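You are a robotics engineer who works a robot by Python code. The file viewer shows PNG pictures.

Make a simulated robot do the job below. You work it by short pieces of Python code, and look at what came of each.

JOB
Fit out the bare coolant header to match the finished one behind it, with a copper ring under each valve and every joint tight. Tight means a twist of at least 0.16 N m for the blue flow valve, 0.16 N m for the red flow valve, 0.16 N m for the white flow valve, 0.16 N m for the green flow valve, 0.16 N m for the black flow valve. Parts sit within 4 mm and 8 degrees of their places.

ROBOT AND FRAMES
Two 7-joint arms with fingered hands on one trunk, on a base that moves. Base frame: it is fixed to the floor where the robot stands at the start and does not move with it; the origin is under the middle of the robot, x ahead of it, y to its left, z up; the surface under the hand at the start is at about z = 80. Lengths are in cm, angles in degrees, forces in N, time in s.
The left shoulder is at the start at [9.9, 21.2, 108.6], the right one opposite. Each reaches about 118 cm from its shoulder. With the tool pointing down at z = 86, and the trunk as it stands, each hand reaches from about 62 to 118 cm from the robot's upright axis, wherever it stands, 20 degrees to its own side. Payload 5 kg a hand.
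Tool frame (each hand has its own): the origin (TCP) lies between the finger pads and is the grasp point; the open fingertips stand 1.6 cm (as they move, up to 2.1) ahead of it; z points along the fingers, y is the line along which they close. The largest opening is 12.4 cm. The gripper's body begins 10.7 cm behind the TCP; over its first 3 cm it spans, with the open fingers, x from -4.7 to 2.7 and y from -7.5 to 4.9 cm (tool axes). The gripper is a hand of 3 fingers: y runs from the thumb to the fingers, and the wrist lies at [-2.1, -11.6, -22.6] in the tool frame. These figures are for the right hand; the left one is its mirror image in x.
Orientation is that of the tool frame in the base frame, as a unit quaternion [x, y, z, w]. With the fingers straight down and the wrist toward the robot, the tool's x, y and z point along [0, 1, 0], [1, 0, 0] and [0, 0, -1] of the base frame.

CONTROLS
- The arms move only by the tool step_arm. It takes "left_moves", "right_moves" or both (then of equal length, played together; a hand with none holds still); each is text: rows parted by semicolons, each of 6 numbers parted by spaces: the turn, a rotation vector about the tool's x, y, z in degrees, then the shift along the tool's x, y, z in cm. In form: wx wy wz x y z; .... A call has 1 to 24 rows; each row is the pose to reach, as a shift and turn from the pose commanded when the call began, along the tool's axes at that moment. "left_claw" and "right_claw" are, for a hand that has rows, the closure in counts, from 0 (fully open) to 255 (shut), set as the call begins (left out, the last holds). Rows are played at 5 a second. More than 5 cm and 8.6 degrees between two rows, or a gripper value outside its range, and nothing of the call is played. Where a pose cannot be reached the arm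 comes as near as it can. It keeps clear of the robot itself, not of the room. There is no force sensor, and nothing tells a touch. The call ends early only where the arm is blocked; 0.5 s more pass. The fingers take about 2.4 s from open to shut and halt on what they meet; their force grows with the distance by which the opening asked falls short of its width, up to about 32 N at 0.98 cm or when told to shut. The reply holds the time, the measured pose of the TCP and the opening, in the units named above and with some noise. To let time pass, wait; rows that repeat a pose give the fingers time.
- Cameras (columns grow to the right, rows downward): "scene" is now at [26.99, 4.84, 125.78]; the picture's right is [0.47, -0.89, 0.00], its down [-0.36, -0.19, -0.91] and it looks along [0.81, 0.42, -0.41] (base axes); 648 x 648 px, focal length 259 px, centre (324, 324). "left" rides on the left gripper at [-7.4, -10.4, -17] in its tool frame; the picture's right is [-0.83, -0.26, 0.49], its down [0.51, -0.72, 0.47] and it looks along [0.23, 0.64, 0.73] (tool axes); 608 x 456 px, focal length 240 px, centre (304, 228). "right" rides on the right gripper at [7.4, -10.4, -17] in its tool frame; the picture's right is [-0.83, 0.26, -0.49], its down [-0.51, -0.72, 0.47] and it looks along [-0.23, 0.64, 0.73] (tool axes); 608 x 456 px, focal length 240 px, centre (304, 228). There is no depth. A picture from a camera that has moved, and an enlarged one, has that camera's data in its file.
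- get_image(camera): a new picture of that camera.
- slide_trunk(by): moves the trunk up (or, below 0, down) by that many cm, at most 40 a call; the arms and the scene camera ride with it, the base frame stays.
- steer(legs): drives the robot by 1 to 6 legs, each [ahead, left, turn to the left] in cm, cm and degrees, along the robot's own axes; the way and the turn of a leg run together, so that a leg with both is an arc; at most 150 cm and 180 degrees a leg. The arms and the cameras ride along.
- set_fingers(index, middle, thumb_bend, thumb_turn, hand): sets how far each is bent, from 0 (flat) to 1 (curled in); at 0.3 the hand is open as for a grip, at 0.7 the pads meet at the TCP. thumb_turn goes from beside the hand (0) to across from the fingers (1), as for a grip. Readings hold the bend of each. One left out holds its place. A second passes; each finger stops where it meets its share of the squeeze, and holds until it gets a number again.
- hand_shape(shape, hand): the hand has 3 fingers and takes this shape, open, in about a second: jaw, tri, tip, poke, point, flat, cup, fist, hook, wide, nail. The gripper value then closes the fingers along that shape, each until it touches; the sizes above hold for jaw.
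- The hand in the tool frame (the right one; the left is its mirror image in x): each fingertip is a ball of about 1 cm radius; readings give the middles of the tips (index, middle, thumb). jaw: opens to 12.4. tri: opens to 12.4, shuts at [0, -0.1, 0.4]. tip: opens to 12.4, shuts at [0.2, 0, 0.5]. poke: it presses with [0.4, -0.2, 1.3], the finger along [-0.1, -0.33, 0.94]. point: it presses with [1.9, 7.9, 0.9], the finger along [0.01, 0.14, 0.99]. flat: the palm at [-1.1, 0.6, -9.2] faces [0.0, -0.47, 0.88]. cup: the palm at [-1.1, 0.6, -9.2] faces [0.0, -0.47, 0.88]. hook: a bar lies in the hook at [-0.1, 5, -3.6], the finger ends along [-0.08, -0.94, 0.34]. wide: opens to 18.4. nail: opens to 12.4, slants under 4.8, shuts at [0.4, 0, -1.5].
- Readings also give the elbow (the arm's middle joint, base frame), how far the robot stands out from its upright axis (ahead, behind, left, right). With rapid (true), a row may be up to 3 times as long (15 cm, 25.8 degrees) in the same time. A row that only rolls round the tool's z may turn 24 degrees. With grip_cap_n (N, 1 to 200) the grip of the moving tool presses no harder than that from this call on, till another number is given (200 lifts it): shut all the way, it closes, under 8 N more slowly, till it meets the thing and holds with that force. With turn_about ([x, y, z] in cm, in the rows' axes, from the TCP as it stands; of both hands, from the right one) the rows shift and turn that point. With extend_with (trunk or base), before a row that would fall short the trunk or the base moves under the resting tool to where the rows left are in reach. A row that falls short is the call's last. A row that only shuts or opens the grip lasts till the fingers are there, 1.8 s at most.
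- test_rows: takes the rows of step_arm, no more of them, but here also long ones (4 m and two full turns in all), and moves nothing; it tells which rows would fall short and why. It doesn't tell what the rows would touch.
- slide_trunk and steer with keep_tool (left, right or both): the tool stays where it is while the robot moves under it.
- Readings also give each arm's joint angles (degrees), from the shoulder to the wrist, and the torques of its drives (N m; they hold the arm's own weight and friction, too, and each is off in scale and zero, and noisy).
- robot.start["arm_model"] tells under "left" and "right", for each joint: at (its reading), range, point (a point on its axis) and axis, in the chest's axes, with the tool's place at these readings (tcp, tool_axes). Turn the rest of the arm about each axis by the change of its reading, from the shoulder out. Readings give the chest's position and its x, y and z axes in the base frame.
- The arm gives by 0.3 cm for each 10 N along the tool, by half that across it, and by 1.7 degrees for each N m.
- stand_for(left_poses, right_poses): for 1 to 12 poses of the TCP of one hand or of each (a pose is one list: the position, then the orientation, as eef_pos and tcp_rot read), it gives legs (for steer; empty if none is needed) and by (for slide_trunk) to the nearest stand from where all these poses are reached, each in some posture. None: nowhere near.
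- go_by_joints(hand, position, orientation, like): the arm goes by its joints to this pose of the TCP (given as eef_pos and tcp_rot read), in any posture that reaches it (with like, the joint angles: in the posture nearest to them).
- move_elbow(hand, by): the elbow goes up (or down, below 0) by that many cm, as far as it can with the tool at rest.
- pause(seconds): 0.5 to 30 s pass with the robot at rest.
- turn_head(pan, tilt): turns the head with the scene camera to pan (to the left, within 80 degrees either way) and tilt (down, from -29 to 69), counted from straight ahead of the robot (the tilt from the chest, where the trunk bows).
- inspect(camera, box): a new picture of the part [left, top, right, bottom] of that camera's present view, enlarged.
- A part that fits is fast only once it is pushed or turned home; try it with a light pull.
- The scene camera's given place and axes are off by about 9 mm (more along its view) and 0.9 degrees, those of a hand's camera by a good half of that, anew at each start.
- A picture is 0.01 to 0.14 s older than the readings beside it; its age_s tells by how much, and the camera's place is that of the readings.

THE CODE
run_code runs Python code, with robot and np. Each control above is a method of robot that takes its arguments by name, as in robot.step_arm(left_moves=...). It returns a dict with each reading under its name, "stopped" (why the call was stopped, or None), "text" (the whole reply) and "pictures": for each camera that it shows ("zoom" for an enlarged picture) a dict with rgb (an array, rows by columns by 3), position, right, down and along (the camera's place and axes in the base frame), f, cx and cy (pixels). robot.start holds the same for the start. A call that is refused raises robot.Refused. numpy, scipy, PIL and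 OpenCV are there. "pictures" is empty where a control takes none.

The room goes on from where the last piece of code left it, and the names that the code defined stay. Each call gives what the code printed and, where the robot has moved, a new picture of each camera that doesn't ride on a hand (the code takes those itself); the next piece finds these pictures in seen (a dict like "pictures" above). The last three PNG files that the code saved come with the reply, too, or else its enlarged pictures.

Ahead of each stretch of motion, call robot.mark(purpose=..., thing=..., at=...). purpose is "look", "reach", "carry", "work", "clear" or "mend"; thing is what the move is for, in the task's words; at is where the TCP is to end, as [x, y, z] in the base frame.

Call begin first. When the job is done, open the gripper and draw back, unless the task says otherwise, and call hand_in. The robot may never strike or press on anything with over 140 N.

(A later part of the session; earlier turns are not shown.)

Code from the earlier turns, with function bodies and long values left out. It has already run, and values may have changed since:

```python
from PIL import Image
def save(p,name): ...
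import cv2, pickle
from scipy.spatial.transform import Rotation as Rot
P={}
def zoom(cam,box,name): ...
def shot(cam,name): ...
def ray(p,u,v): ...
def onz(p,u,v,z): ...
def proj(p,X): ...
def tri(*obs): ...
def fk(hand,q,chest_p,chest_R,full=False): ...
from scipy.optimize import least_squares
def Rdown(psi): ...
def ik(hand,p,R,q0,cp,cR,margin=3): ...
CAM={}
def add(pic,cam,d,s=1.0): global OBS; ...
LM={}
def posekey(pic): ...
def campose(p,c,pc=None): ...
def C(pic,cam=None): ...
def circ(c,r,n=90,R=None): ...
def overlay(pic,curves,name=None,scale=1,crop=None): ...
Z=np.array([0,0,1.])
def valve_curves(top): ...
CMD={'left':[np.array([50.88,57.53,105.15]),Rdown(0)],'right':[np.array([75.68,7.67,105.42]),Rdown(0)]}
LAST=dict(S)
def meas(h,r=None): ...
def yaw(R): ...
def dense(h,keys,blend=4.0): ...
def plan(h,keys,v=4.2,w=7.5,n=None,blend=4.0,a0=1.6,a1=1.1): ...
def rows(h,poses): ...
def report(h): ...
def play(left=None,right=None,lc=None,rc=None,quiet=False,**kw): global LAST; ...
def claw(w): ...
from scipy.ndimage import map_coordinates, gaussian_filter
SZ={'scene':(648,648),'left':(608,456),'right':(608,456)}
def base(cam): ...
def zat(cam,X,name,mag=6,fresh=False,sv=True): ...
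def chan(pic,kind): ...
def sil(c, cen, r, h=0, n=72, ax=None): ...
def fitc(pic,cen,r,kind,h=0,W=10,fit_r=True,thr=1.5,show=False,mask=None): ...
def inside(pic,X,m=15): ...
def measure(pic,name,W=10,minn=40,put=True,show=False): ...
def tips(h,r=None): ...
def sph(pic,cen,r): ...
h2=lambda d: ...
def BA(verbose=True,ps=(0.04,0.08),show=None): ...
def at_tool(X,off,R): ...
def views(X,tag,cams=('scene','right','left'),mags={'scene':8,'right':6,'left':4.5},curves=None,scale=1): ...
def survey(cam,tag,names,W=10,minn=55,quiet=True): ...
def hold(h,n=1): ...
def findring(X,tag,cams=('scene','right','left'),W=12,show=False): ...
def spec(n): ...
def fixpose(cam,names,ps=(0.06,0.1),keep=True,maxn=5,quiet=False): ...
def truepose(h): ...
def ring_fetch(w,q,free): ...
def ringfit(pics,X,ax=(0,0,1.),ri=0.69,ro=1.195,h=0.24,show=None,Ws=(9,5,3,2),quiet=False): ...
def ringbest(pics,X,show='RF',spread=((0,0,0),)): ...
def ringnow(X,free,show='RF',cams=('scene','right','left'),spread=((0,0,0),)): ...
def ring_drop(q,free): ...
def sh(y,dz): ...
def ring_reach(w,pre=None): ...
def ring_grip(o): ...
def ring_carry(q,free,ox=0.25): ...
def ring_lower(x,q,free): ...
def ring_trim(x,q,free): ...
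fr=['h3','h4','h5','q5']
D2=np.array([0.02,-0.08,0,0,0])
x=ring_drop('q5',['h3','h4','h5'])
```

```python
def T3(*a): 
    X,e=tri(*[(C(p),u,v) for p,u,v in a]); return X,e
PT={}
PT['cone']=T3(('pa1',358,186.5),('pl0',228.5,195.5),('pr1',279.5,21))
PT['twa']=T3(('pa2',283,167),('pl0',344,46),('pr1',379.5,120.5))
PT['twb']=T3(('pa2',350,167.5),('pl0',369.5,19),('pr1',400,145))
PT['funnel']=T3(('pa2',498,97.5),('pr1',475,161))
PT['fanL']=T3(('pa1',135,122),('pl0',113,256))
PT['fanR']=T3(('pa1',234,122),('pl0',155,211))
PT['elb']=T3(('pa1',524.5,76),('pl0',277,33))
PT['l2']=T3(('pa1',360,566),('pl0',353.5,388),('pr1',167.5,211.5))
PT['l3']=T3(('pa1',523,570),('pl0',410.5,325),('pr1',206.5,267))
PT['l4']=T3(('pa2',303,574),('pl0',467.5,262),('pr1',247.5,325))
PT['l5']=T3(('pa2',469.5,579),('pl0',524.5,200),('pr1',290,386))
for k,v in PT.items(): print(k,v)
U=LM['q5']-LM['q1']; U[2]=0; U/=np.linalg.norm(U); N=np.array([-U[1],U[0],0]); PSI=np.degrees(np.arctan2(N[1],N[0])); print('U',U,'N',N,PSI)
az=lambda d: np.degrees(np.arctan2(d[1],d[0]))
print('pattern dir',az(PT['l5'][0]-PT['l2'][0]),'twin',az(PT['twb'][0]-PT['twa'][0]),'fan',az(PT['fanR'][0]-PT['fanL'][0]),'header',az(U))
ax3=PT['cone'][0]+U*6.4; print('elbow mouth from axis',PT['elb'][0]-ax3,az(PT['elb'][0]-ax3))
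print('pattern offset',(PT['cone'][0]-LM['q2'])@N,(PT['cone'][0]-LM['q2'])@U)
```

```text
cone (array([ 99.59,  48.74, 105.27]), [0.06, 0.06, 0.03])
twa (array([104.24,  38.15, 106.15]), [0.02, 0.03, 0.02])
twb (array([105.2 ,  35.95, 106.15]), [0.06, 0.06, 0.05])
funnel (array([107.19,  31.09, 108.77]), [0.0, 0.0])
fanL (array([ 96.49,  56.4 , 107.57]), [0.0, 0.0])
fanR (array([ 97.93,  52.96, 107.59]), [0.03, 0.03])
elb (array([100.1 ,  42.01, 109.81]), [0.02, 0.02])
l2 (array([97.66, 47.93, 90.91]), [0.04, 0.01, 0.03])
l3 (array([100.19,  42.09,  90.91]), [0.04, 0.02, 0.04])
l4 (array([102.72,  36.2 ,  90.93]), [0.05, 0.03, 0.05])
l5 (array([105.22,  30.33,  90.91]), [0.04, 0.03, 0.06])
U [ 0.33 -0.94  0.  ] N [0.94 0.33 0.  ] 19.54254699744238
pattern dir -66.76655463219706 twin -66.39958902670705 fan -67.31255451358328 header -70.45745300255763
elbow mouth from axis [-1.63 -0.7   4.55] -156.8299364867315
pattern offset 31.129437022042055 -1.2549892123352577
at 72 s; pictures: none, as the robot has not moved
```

```python
VOFF=np.array([0.18,0.08,-1.5])   # ball top in the tool frame
def valve_reach(v,psi=22,up=90.3):
    Rv=Rdown(psi); g=at_tool(LM[v],VOFF,Rv); c=CMD['left'][0].copy(); Rc=CMD['left'][1]
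    robot.mark(purpose='reach',thing=v+' flow valve',at=[float(x) for x in g])
    pl=plan('left',[(np.r_[c[:2],up],Rc,2.5),(np.r_[g[:2],up],Rv,3.0),(g,Rv)],v=4.4,a0=1.3,a1=0.8)
    print(len(pl)); return pl
pl=valve_reach('blue'); print(robot.test_rows(left_moves=rows('left',pl))['text'])
r=play(pl,lc=claw(4.0))
fixpose('left',['blue','green','white','black','red','h3']); pt,Rt=truepose('left'); print('valve top in tool',Rt.T@(LM['blue']-pt))
views(LM['blue']-Z*2,'V1',mags={'scene':9,'right':6,'left':4})
```

```text
16
every row is in reach
left fingertips at the last pose, as now bent (base frame): [[75.7, 60.6, 83.8], [74.9, 63.0, 83.8], [70.6, 59.5, 84.0]]
t 75.2 chest [8.12, 0.01, 110.26]
left pos [73.06 60.58 84.38] err [-0.04  0.04  0.14] rot err [-0.22 -0.13 -0.4 ] yaw 21.6 w 3.96 tips [[-0.93, 2.87, 0.45], [1.53, 3.01, 0.45], [-0.03, -3.04, 0.28]]
   q [58.9, 70.7, -10.7, 101.7, 53.0, -76.1, 36.5] tq [26.78, 34.22, 17.85, 5.32, -1.05, 0.74, -0.32]
  fix left [-0.1   0.1  -0.07 -0.02  0.06 -0.03] ['blue', 'green', 'black', 'red'] max res 0.3
valve top in tool [-0.    0.16 -1.44]
at 75 s; pictures: scene, V1.png
```

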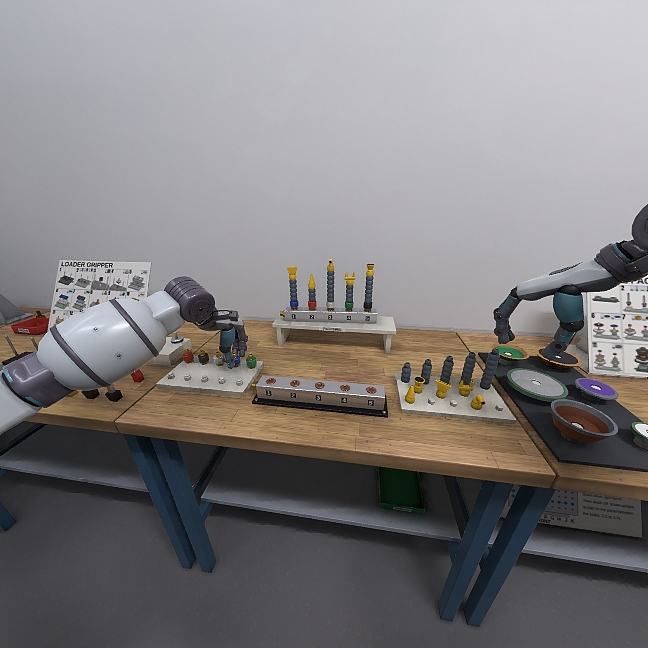

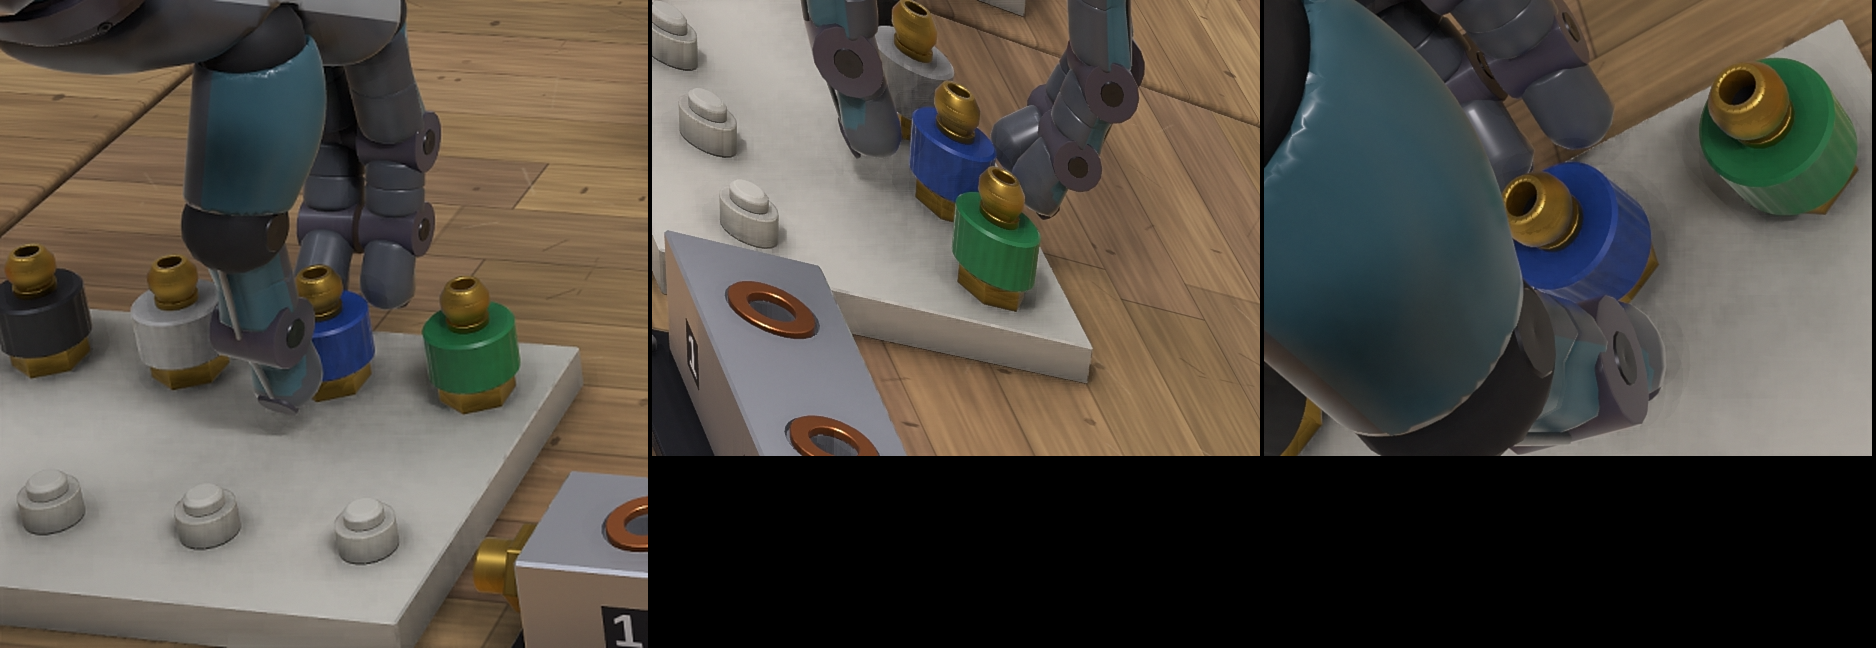

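```python
fixpose('scene',['h3','h4','h5','green','black','red'],maxn=6); fixpose('right',['h3','h4','h5','green'],maxn=6)
for i in range(1,6):
    X=LM[f'q{i}']+Z*0.14; pics=[zat(cam,X,'F'+cam[0],sv=False) for cam in ('scene','right')]
    x=ringbest(pics,X,show=None); LM[f'c{i}']=x[:3].copy(); print(i,x[:3]-LM[f'q{i}'])
o=Rt.T@(LM['blue']-pt); Rv=CMD['left'][1]; c=CMD['left'][0]+Rv@np.array([o[0]-0.2,0,0])
play([(c,Rv)]*5,lc=255,grip_cap_n=10)
```

```text
fix scene [ 0.04  0.05 -0.03  0.02  0.01  0.  ] ['h3', 'h4', 'h5', 'green', 'black', 'red'] max res 0.4
  fix right [ 0.07 -0.06  0.03  0.04 -0.08 -0.06] ['h3', 'h4', 'h5', 'green'] max res 0.3
  ring [68.53 43.19 84.6 ] tilt [0.32 1.79] n [152, 146] med 0.33 score 263
1 [0.   0.01 0.14]
  ring [70.71 37.18 84.61] tilt [0.21 1.6 ] n [162, 157] med 0.27 score 291
2 [0.03 0.04 0.14]
  ring [72.85 31.21 84.6 ] tilt [0.03 1.04] n [162, 156] med 0.22 score 301
3 [0.03 0.1  0.14]
  ring [74.87 25.03 84.68] tilt [3.49 2.27] n [158, 162] med 0.21 score 303
4 [-0.09 -0.05  0.22]
  ring [77.13 19.06 84.61] tilt [0.7  1.13] n [160, 169] med 0.23 score 312
5 [0.03 0.02 0.15]
t 76.6 chest [8.13, 0.0, 110.26]
left pos [73.12 60.24 84.27] err [-0.05 -0.11  0.03] rot err [-0.13 -0.19 -0.4 ] yaw 21.6 w 2.25 tips [[-0.81, 1.82, 0.47], [1.58, 1.92, 0.52], [0.01, -2.27, 0.27]]
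   q [59.0, 70.6, -10.7, 101.9, 52.8, -76.2, 36.7] tq [25.43, 32.52, 18.87, 6.93, -1.05, 0.57, -0.37]
at 77 s; pictures: scene, 667_zoom.png, 668_zoom.png, 669_zoom.png
```

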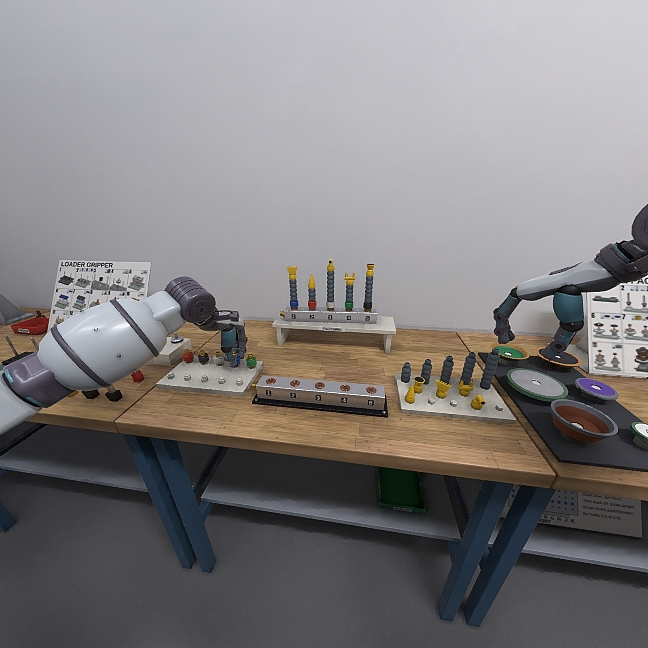

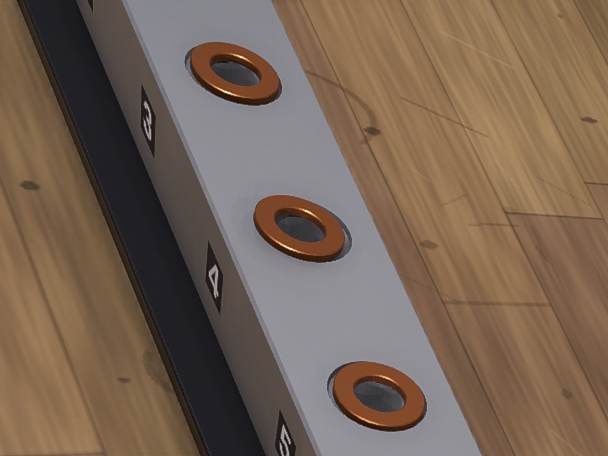

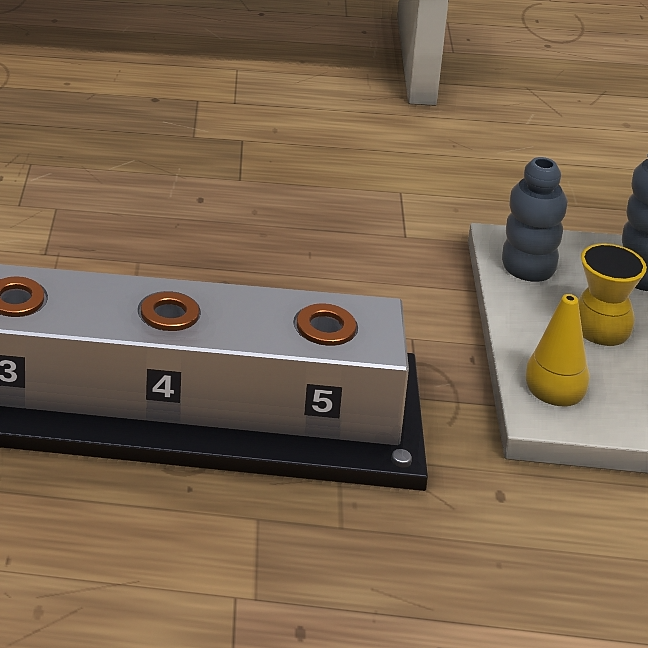

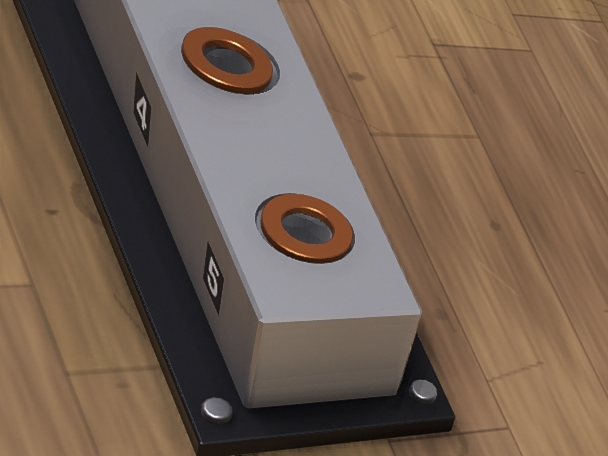

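```python
def valve_carry(v,q,psi=42,up=91.0,hov=89.6,off=(0.22,0.0,0)):
    Rv=Rdown(psi); g=at_tool(LM[q],off,Rv); g[2]=hov; c=CMD['left'][0].copy(); Rc=CMD['left'][1]
    robot.mark(purpose='carry',thing=v+' flow valve',at=[float(x) for x in g-Z*1.5])
    pl=plan('left',[(np.r_[c[:2],up],Rc,2.2),(np.r_[g[:2],up],Rv,1.3),(g,Rv)],v=4.2,a0=0.7,a1=0.8)
    t=robot.test_rows(left_moves=rows('left',pl))['text']
    assert 'every row is in reach' in t,t
    return play(pl)
r=valve_carry('blue','q1'); print([l for l in r['text'].split('\n') if 'allow' in l or 'elbow' in l])
p,R=meas('left')
views(p+R@[0.22,0,2.6],'V2',mags={'scene':9,'right':6,'left':4})
```

```text
t 79.3 chest [8.14, 0.01, 110.27]
left pos [68.67 43.03 89.63] err [-0.01  0.01  0.03] rot err [ 0.    0.   -0.01] yaw 42.0 w 2.16 tips [[-0.81, 1.82, 0.47], [1.43, 1.86, 0.52], [-0.06, -2.25, 0.33]]
   q [79.2, 63.5, -29.1, 121.4, 42.6, -107.9, 73.1] tq [30.61, 20.04, 16.44, 5.94, -1.6, 0.1, -0.4]
['left_elbow: [27.89, 63.15, 94.25]', 'right_elbow: [51.21, -43.48, 99.74]', "left joints allow a turn about the tool's z of: [240.0, -90.0]"]
at 79 s; pictures: scene, V2.png
```

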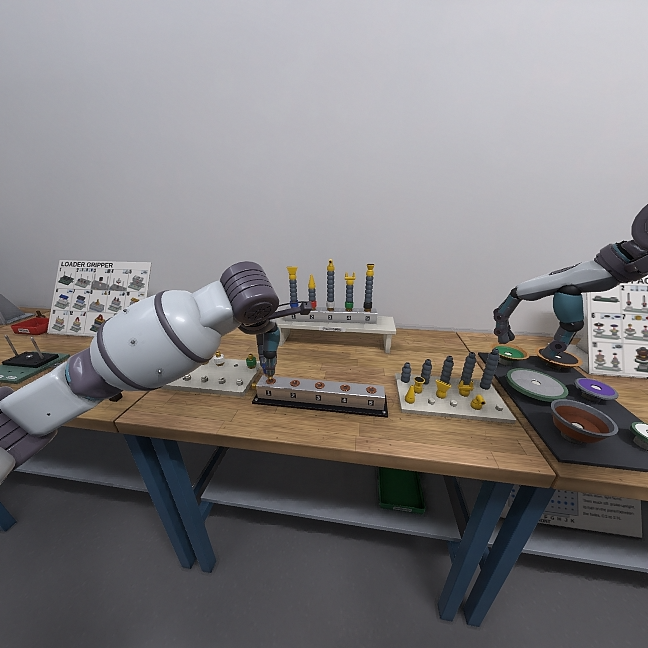

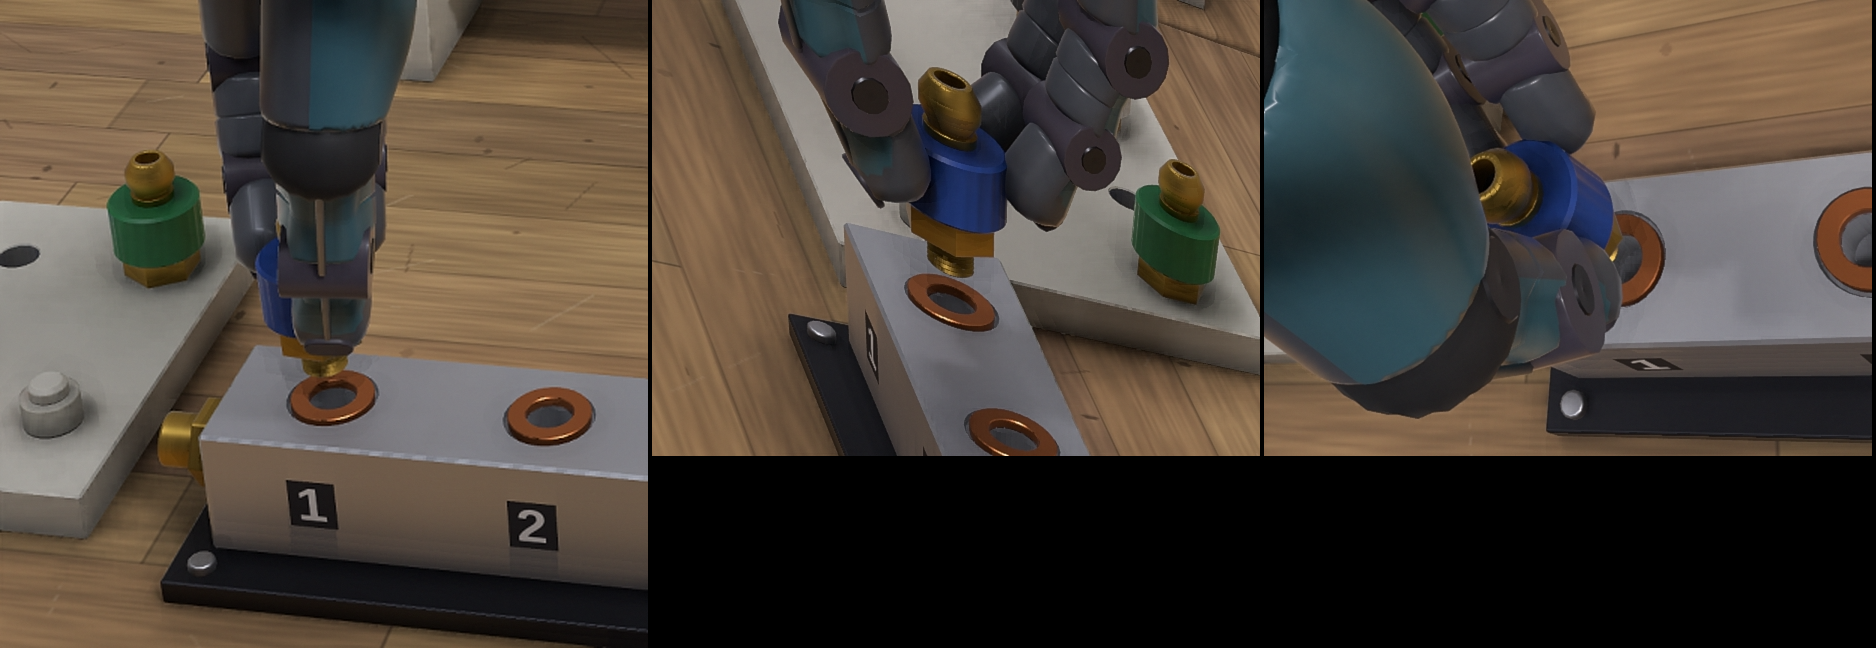

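```python
def frame(x):
    n=np.array([x[3],x[4],1.]); n/=np.linalg.norm(n); e1=np.cross([0,1,0],n); e1/=np.linalg.norm(e1); return e1,np.cross(n,e1),n
def revpts(x,c,feats):
    # feats: ('top',r,z) whole circle; ('far',r,z) far arc; ('near',r,z) near arc; ('side',r0,z0,r1,z1); ('ball',r,z,zlo,zhi)
    e1,e2,n=frame(x); o=c['position']-x[:3]; Xs=[];Ts=[]
    for ft in feats:
        k=ft[0]; oo=o-ft[2]*n; a0=np.arctan2(oo@e2,oo@e1); rho=np.hypot(oo@e1,oo@e2)
        if k in('top','far','near'):
            m=int(ft[3]) if len(ft)>3 else 40
            a={'top':np.linspace(0,2*np.pi,m,endpoint=False),'near':np.linspace(-1.35,1.35,m*2//3),'far':np.pi+np.linspace(-1.35,1.35,m*2//3)}[k]+a0
            d=np.cos(a)[:,None]*e1+np.sin(a)[:,None]*e2; Xs.append(x[:3]+ft[2]*n+ft[1]*d); Ts.append(np.cross(n,d))
        elif k=='side':
            r0,z0,r1,z1=ft[1:5]; sl=(r1-r0)/(z1-z0); m=max(3,int(abs(z1-z0)*8))
            for sg in (1,-1):
                t=np.linspace(0,1,m); r=r0+(r1-r0)*t; z=z0+(z1-z0)*t
                a=a0+sg*np.arccos(np.clip((r0+sl*(oo@n))/rho,-1,1)); d=np.cos(a)*e1+np.sin(a)*e2
                Xs.append(x[:3]+z[:,None]*n+r[:,None]*d); Ts.append(np.tile(n+sl*d,(m,1)))
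        elif k=='ball':
            v=oo/np.linalg.norm(oo); b1=np.cross(v,n); b1/=np.linalg.norm(b1); b2=np.cross(b1,v)
            lo,hi=ft[3],ft[4]; t=np.radians(np.linspace(lo,hi,8))
            for sg in (1,-1):
                Xs.append(x[:3]+ft[2]*n+ft[1]*(sg*np.cos(t)[:,None]*b1+np.sin(t)[:,None]*b2)); Ts.append(-sg*np.sin(t)[:,None]*b1+np.cos(t)[:,None]*b2)
    return np.vstack(Xs),np.vstack(Ts)
def feat_img(p):
    im=P[p]['rgb'].astype(float)+6; s=im.mean(2)
    F=np.stack([np.log(s)*40,(im[...,0]-im[...,2])/s*45,(im[...,1]-(im[...,0]+im[...,2])/2)/s*60],-1)
    return gaussian_filter(F,(0.9,0.9,0))
def revfit(pics,X,feats,ax=(0,0,1.),Ws=(8,5,3,2),show=None,quiet=False,tsd=0.15,fs=None,thr=1.6,box=None):
    x=np.r_[X,ax[0],ax[1]]; fs=fs or {p:feat_img(p) for p in pics}; cs={p:C(p) for p in pics}
    for w in Ws:
        data=[]
        for p in pics:
            c=cs[p]; Xs,tg=revpts(x,c,feats); uv=proj(c,Xs); t=proj(c,Xs+0.01*tg)-uv; t/=np.linalg.norm(t,axis=1)[:,None]; nn=np.c_[t[:,1],-t[:,0]]
            F=fs[p]
            def val(pt): 
                q=(pt.reshape(-1,2)-0.5).astype(np.float32); return cv2.remap(F.astype(np.float32),q[:,:1],q[:,1:],cv2.INTER_LINEAR,borderMode=cv2.BORDER_REPLICATE)[:,0].reshape(pt.shape[:-1]+(3,))
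            ts=np.arange(-w,w+.01,.5); q=uv[None]+nn[None]*ts[:,None,None]
            Gn=np.linalg.norm(val(q+nn)-val(q-nn),axis=-1)/2; Gt=np.linalg.norm(val(q+t)-val(q-t),axis=-1)/2
            G=np.where(Gt<0.35*Gn,Gn,0); pk=np.zeros_like(G,bool); pk[1:-1]=(Gn[1:-1]>=Gn[:-2])&(Gn[1:-1]>=Gn[2:])&(G[1:-1]>thr)
            sc=np.where(pk,np.minimum(G,6)*np.exp(-ts**2/(2*(0.7*w)**2))[:,None],0); k=sc.argmax(0); ok=sc.max(0)>0; k=np.clip(k,1,len(ts)-2); j=np.arange(len(k))
            a_,b_,c_=Gn[k-1,j],Gn[k,j],Gn[k+1,j]; tt=ts[k]+0.5*np.clip(0.5*(a_-c_)/(a_-2*b_+c_-1e-9),-1,1)
            H,W_=F.shape[:2]; ok&=(uv[:,0]>3)&(uv[:,0]<W_-3)&(uv[:,1]>3)&(uv[:,1]<H-3)
            data.append((c,ok,nn,uv+nn*tt[:,None],p))
        def f(y): return np.concatenate([np.einsum('ij,ij->i',proj(c,revpts(y,c,feats)[0])-e,nn)[ok] for c,ok,nn,e,p in data]+[y[3:]/tsd])
        s=least_squares(f,x,loss='cauchy',f_scale=max(0.5,w/4),max_nfev=15); x=s.x
    revfit.score=float(np.exp(-s.fun**2/(2*0.7**2)).sum())
    if not quiet: print('  fit',x[:3],'tilt',np.degrees(x[3:]),'n',[int(d[1].sum()) for d in data],'med %.2f score %.0f'%(np.median(abs(s.fun)),revfit.score))
    if show:
        ims=[]
        for c,ok,nn,e,p in data:
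            uv=proj(c,revpts(x,c,feats)[0]); res=abs(np.einsum('ij,ij->i',uv-e,nn)); m=(uv.min(0)+uv.max(0))/2; hw=box or max(70,int((uv.max(0)-uv.min(0)).max()/2+22)); sc=300/hw
            M=np.array([[sc,0,300-sc*(m[0]-0.5)-0.5],[0,sc,300-sc*(m[1]-0.5)-0.5]]); im=cv2.warpAffine(P[p]['rgb'],M,(600,600),flags=cv2.INTER_CUBIC)
            for q,o,r_ in zip((uv-m)*sc+300,ok,res): cv2.circle(im,(int(q[0]*16-8),int(q[1]*16-8)),22,(0,255,0) if o and r_<1.2 else (255,0,255),-1,cv2.LINE_AA,4)
            ims.append(im)
        Image.fromarray(np.hstack(ims)).save(show+'.png')
    return x
def revbest(pics,X,feats,spread=((0,0,0),),axs=((0,0),),show='RF',**kw):
    fs={p:feat_img(p) for p in pics}; best=None
    for d in spread:
        for a in axs:
            x=revfit(pics,np.array(X)+d,feats,ax=a,quiet=True,fs=fs,**kw)
            if best is None or revfit.score>best[0]: best=(revfit.score,x)
    x=best[1]; kw.pop('Ws',None); return revfit(pics,x[:3],feats,ax=x[3:],Ws=(2.5,2),show=show,fs=fs,**kw)
VF=[('top',0.375,0,24),('ball',0.76,-0.65,-25,25),('side',1.45,-1.75,1.45,-3.2),('near',1.44,-3.33),('far',1.42,-1.6)]
FREE=['c2','c3','c4','c5','h3','h4','green']
for cam in SZ: fixpose(cam,FREE,maxn=5)
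pt,Rt=truepose('left'); X=pt+Rt@[0.22,0,-1.5]
pics=[zat(cam,X-Z*2.8,'F'+cam[0],mag={'scene':6,'right':6,'left':4.5}[cam],sv=False) for cam in ('scene','right','left')]
SP=[(0,0,0),(.15,0,0),(-.15,0,0),(0,.15,0),(0,-.15,0),(0,0,.15),(0,0,-.15)]
x=revbest(pics,X,VF,spread=SP)
print(Rt.T@(x[:3]-pt))
```

```text
fix scene [ 0.02  0.01 -0.01  0.    0.01  0.03] ['c2', 'c3', 'c5', 'h3', 'h4'] max res 0.2
  fix left [ 0.    0.21 -0.03  0.13  0.01  0.02] ['c2', 'c3'] max res 0.2
  fix right [ 0.06 -0.04  0.02  0.03 -0.06 -0.1 ] ['c2', 'c3', 'c4', 'c5', 'h3'] max res 0.3
  fit [68.44 43.44 90.98] tilt [-0.85  2.4 ] n [27, 68, 39] med 0.51 score 89
[ 0.27 -0.06 -1.35]
at 79 s; pictures: RF.png
```

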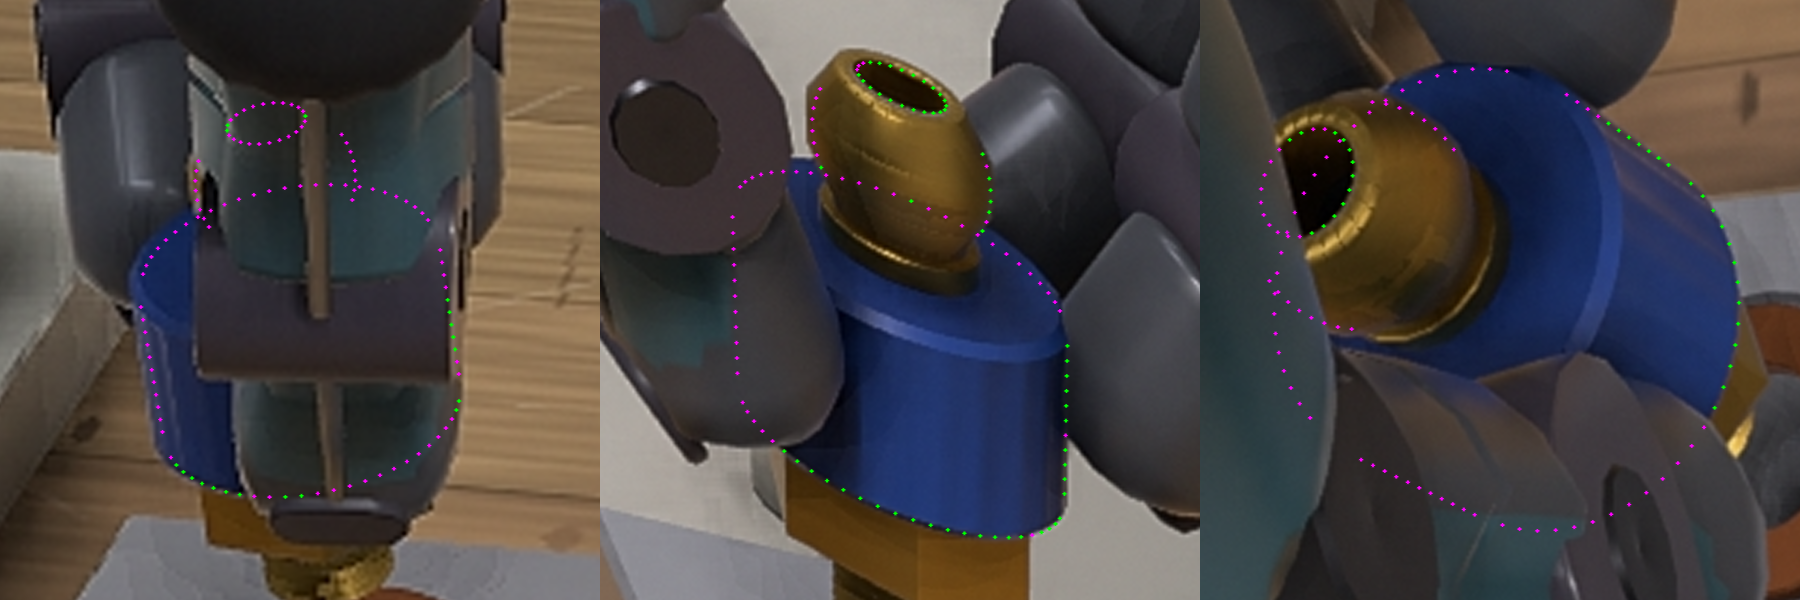

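```python
gp=[zat(cam,LM['green']-Z*2.2,'Gn'+cam[0],mag=6,sv=False) for cam in ('scene','right')]+['v2']
fs={p:feat_img(p) for p in gp}
res=[]
for r in (1.45,1.48,1.5,1.52):
    for zb in (-3.25,-3.3,-3.35,-3.4):
        for zt in (-1.5,-1.55,-1.6):
            f_=[('top',0.375,0,24),('side',r,-1.75,r,-3.15),('near',r-0.01,zb),('far',r-0.04,zt)]
            x_=revfit(gp,LM['green'],f_,Ws=(3,2),quiet=True,tsd=0.003,fs=fs); res.append((round(revfit.score),r,zb,zt,tuple(np.round(x_[:3]-LM['green'],2))))
for a in sorted(res)[-5:]: print(a)
_,r,zb,zt,_=sorted(res)[-1]
VF=[('top',0.375,0,24),('ball',0.78,-0.65,-25,25),('side',r,-1.75,r,-3.15),('near',r-0.01,zb),('far',r-0.04,zt)]
revfit(gp,LM['green'],VF,Ws=(3,2),show='RF')
```

```text
(195, 1.5, -3.3, -1.6, (np.float64(0.03), np.float64(0.02), np.float64(-0.02)))
(197, 1.48, -3.35, -1.6, (np.float64(0.01), np.float64(0.01), np.float64(0.0)))
(198, 1.5, -3.35, -1.6, (np.float64(0.01), np.float64(0.01), np.float64(0.01)))
(200, 1.5, -3.3, -1.55, (np.float64(0.03), np.float64(0.02), np.float64(-0.03)))
(204, 1.48, -3.35, -1.55, (np.float64(0.02), np.float64(0.02), np.float64(-0.01)))
  fit [74.86 55.86 85.73] tilt [-0.37  0.18] n [97, 101, 100] med 0.40 score 231
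at 79 s; pictures: RF.png
```

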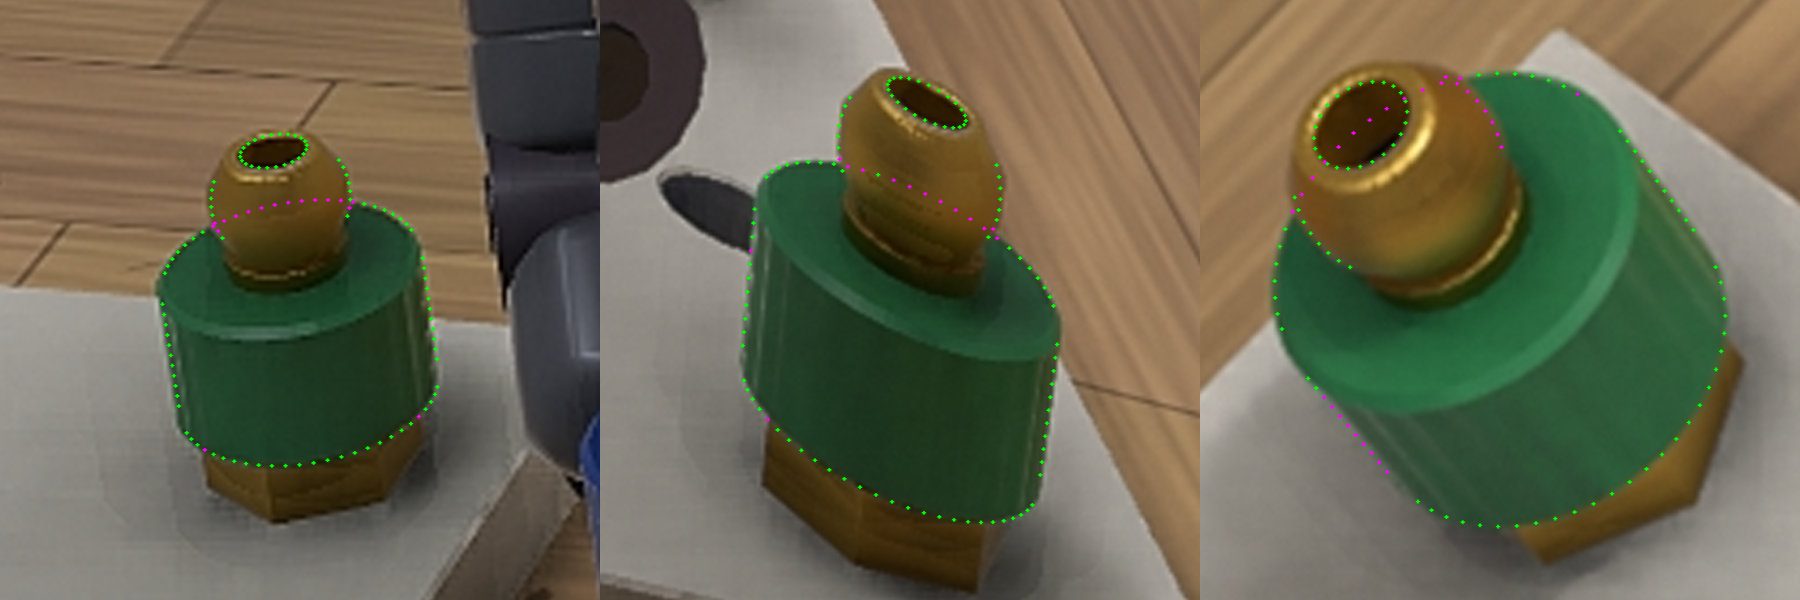

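```python
VF=[('top',0.375,0,24),('ball',0.79,-0.65,-25,25),('side',1.49,-1.75,1.49,-3.15),('near',1.48,-3.34),('far',1.45,-1.57)]
AX=[(0,0),(.05,0),(-.05,0),(0,.05),(0,-.05)]
x=revbest(pics,X,VF,spread=SP,axs=AX)
print(Rt.T@(x[:3]-pt))
e1,e2,n=frame(x)
for p_ in pics[:2]:
    overlay(p_,[circ(x[:3]-n*z,0.6) for z in (5.05,5.25)]+[circ(x[:3]-n*4.25,1.27)],name='st'+p_,scale=3,crop=[int(v) for v in np.r_[proj(C(p_),x[:3]-n*4.8)-80,proj(C(p_),x[:3]-n*4.8)+80]])
```

```text
fit [68.43 43.4  91.02] tilt [-0.62  0.62] n [42, 77, 53] med 0.41 score 129
[ 0.24 -0.09 -1.39]
at 79 s; pictures: RF.png, stFs.png, stFr.png
```

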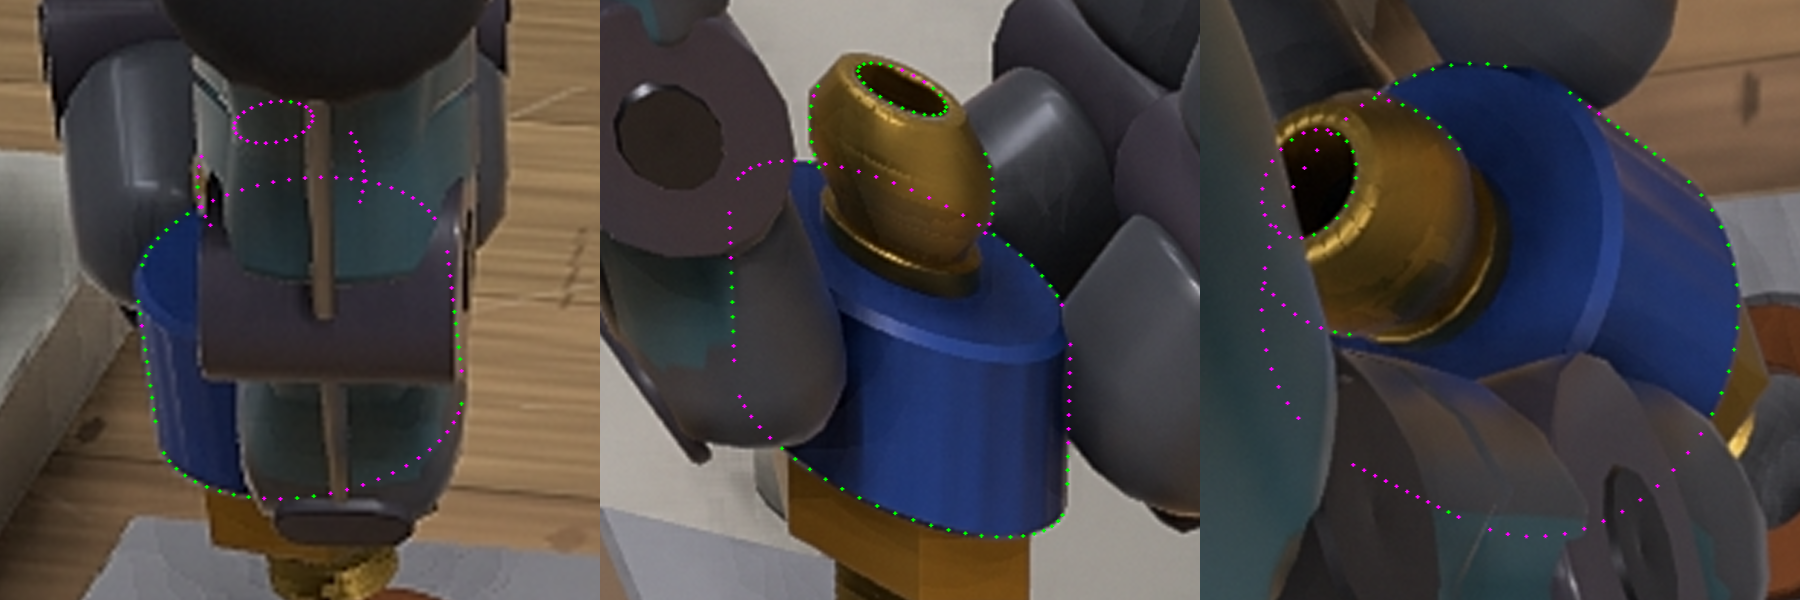

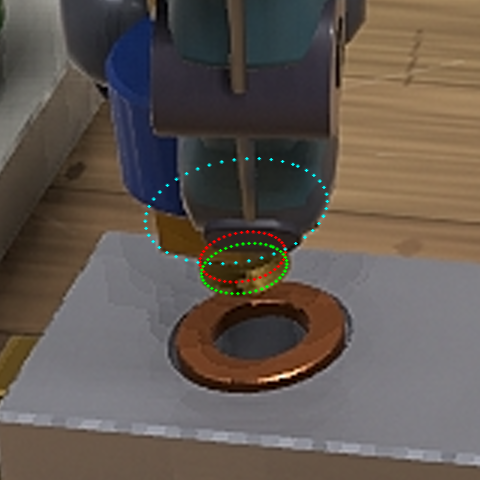

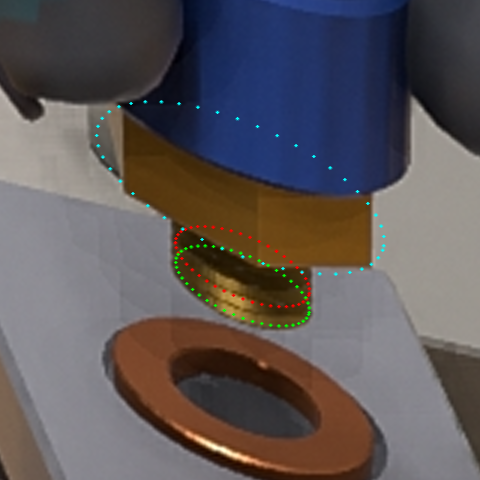

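```python
VS=VF+[('side',0.6,-4.8,0.6,-5.2),('near',0.58,-5.28,18)]
def valvenow(X,free,feats=VS,cams=('scene','right','left'),spread=SP,axs=((0,0),),show='RF',**kw):
    for cam in cams: fixpose(cam,free,maxn=5,quiet=cam!='left')
    if 'left' not in cams: base('left')
    pics=[zat(cam,np.array(X)-Z*2.8,'F'+cam[0],mag={'scene':6,'right':6,'left':4.5}[cam],sv=False) for cam in cams]
    return revbest(pics,X,feats,spread=spread,axs=axs,show=show,**kw)
def tipof(x,L=5.3): return x[:3]-frame(x)[2]*L
d=LM['q1']-tipof(x); print(d); c=CMD['left'][0].copy(); Rv=CMD['left'][1]
dz=d[2]-0.3
play([(c+[d[0]*f,d[1]*f,dz*g_],Rv) for f,g_ in ((0.8,0.2),(1,0.45),(1,0.65),(1,0.83),(1,1.0))])
x=valvenow(x[:3]+[d[0],d[1],dz+0.15],FREE,feats=VF); print('tip from port',tipof(x)-LM['q1'])
pt,Rt=truepose('left'); print(pt,Rt.T@(x[:3]-pt))
```

```text
[ 0.04 -0.16 -1.26]
t 80.6 chest [8.14, -0.01, 110.27]
left pos [68.72 42.87 88.14] err [0.   0.01 0.1 ] rot err [ 0.    0.   -0.01] yaw 42.0 w 2.19 tips [[-0.81, 1.82, 0.47], [1.43, 1.86, 0.52], [-0.06, -2.25, 0.33]]
   q [77.7, 63.5, -29.4, 121.5, 41.6, -106.6, 73.6] tq [27.85, 20.29, 14.85, 5.02, -1.33, -0.26, -0.35]
  fix left [ 0.01  0.15 -0.06  0.1   0.01  0.01] ['c2', 'c3'] max res 0.3
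  fit [68.54 43.2  89.6 ] tilt [-0.06 -0.41] n [38, 80, 52] med 0.32 score 131
tip from port [ 0.01  0.06 -0.16]
[68.72 43.05 88.1 ] [ 0.24 -0.03 -1.5 ]
at 81 s; pictures: scene, RF.png
```

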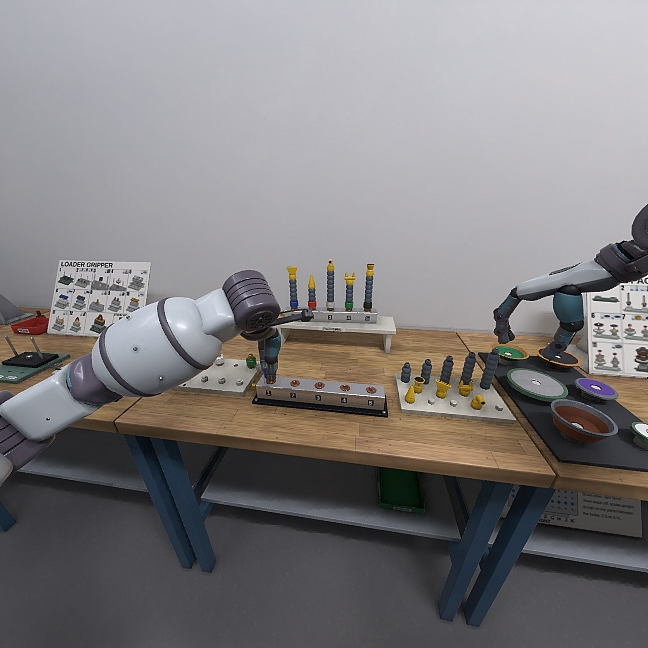

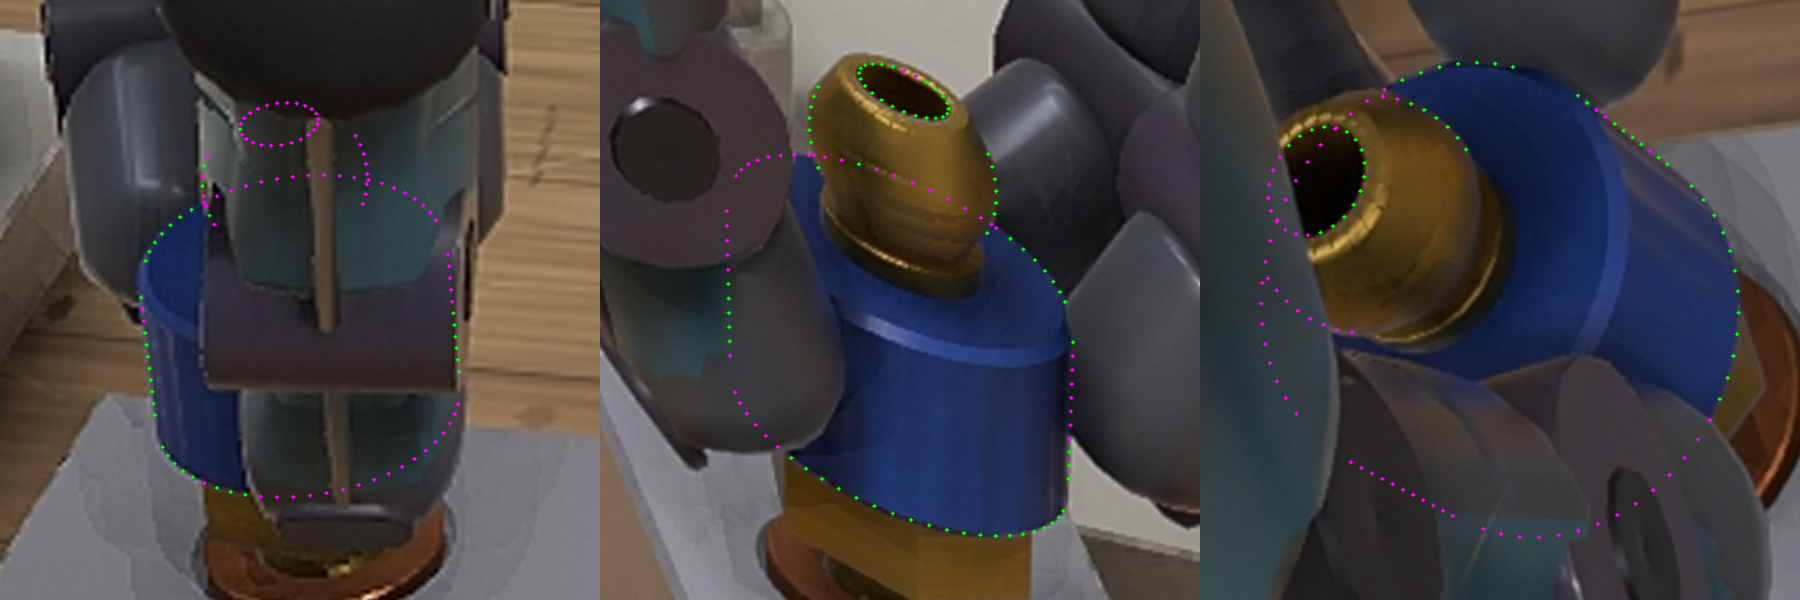

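```python
def turn_poses(h,off,dpsi,dz,step=22.0,first=None,c0=None):
    c,Rc=c0 or CMD[h]; axp=c+Rc@np.array([off[0],off[1],0]); psi0=yaw(Rc)
    n=max(2,int(np.ceil(abs(dpsi)/step+1.1))); w=np.ones(n); w[0]=0.45; w[-1]=0.45
    f=np.cumsum(w)/w.sum(); out=[]
    for t in f:
        R=Rot.from_euler('z',dpsi*t,degrees=True).as_matrix()@Rc; out.append((axp-R@np.array([off[0],off[1],0])+Z*dz*t,R))
    return out
TOFF=(0.3,-0.03)
pl=turn_poses('left',TOFF,-160,-0.12); print(len(pl)); print(robot.test_rows(left_moves=rows('left',pl))['text'])
robot.mark(purpose='work',thing='blue flow valve',at=[float(v) for v in pl[-1][0]])
r=play(pl); print(LAST['left_elbow'])
x=valvenow(x[:3]-Z*0.1,FREE+['white','black','red'],feats=VF); print('top',x[:3]-LM['q1'])
pt,Rt=truepose('left'); print(pt,Rt.T@(x[:3]-pt))
```

```text
9
every row is in reach
left fingertips at the last pose, as now bent (base frame): [[66.5, 41.9, 87.5], [68.6, 40.8, 87.5], [69.2, 45.1, 87.7]]
t 82.8 chest [8.08, 0.02, 110.04]
left pos [68.09 43.43 88.12] err [-0.13  0.25  0.2 ] rot err [-0.36 -0.5   0.09] yaw -117.9 w 2.11 tips [[-0.9, 1.86, 0.31], [1.59, 1.78, 0.51], [-0.18, -2.31, 0.38]]
   q [93.8, 58.5, -39.5, 85.0, 110.6, -112.4, -87.5] tq [35.85, 12.36, 14.51, 7.55, 0.95, -0.21, -0.44]
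[33.83, 60.57, 96.76]
  no fix for left
  fit [68.53 43.17 89.55] tilt [-0.08 -1.34] n [20, 52, 0] med 0.33 score 58
top [ 0.   -0.01  5.09]
[68.09 43.43 88.12] [ 0.53  0.02 -1.42]
at 83 s; pictures: scene, RF.png
```

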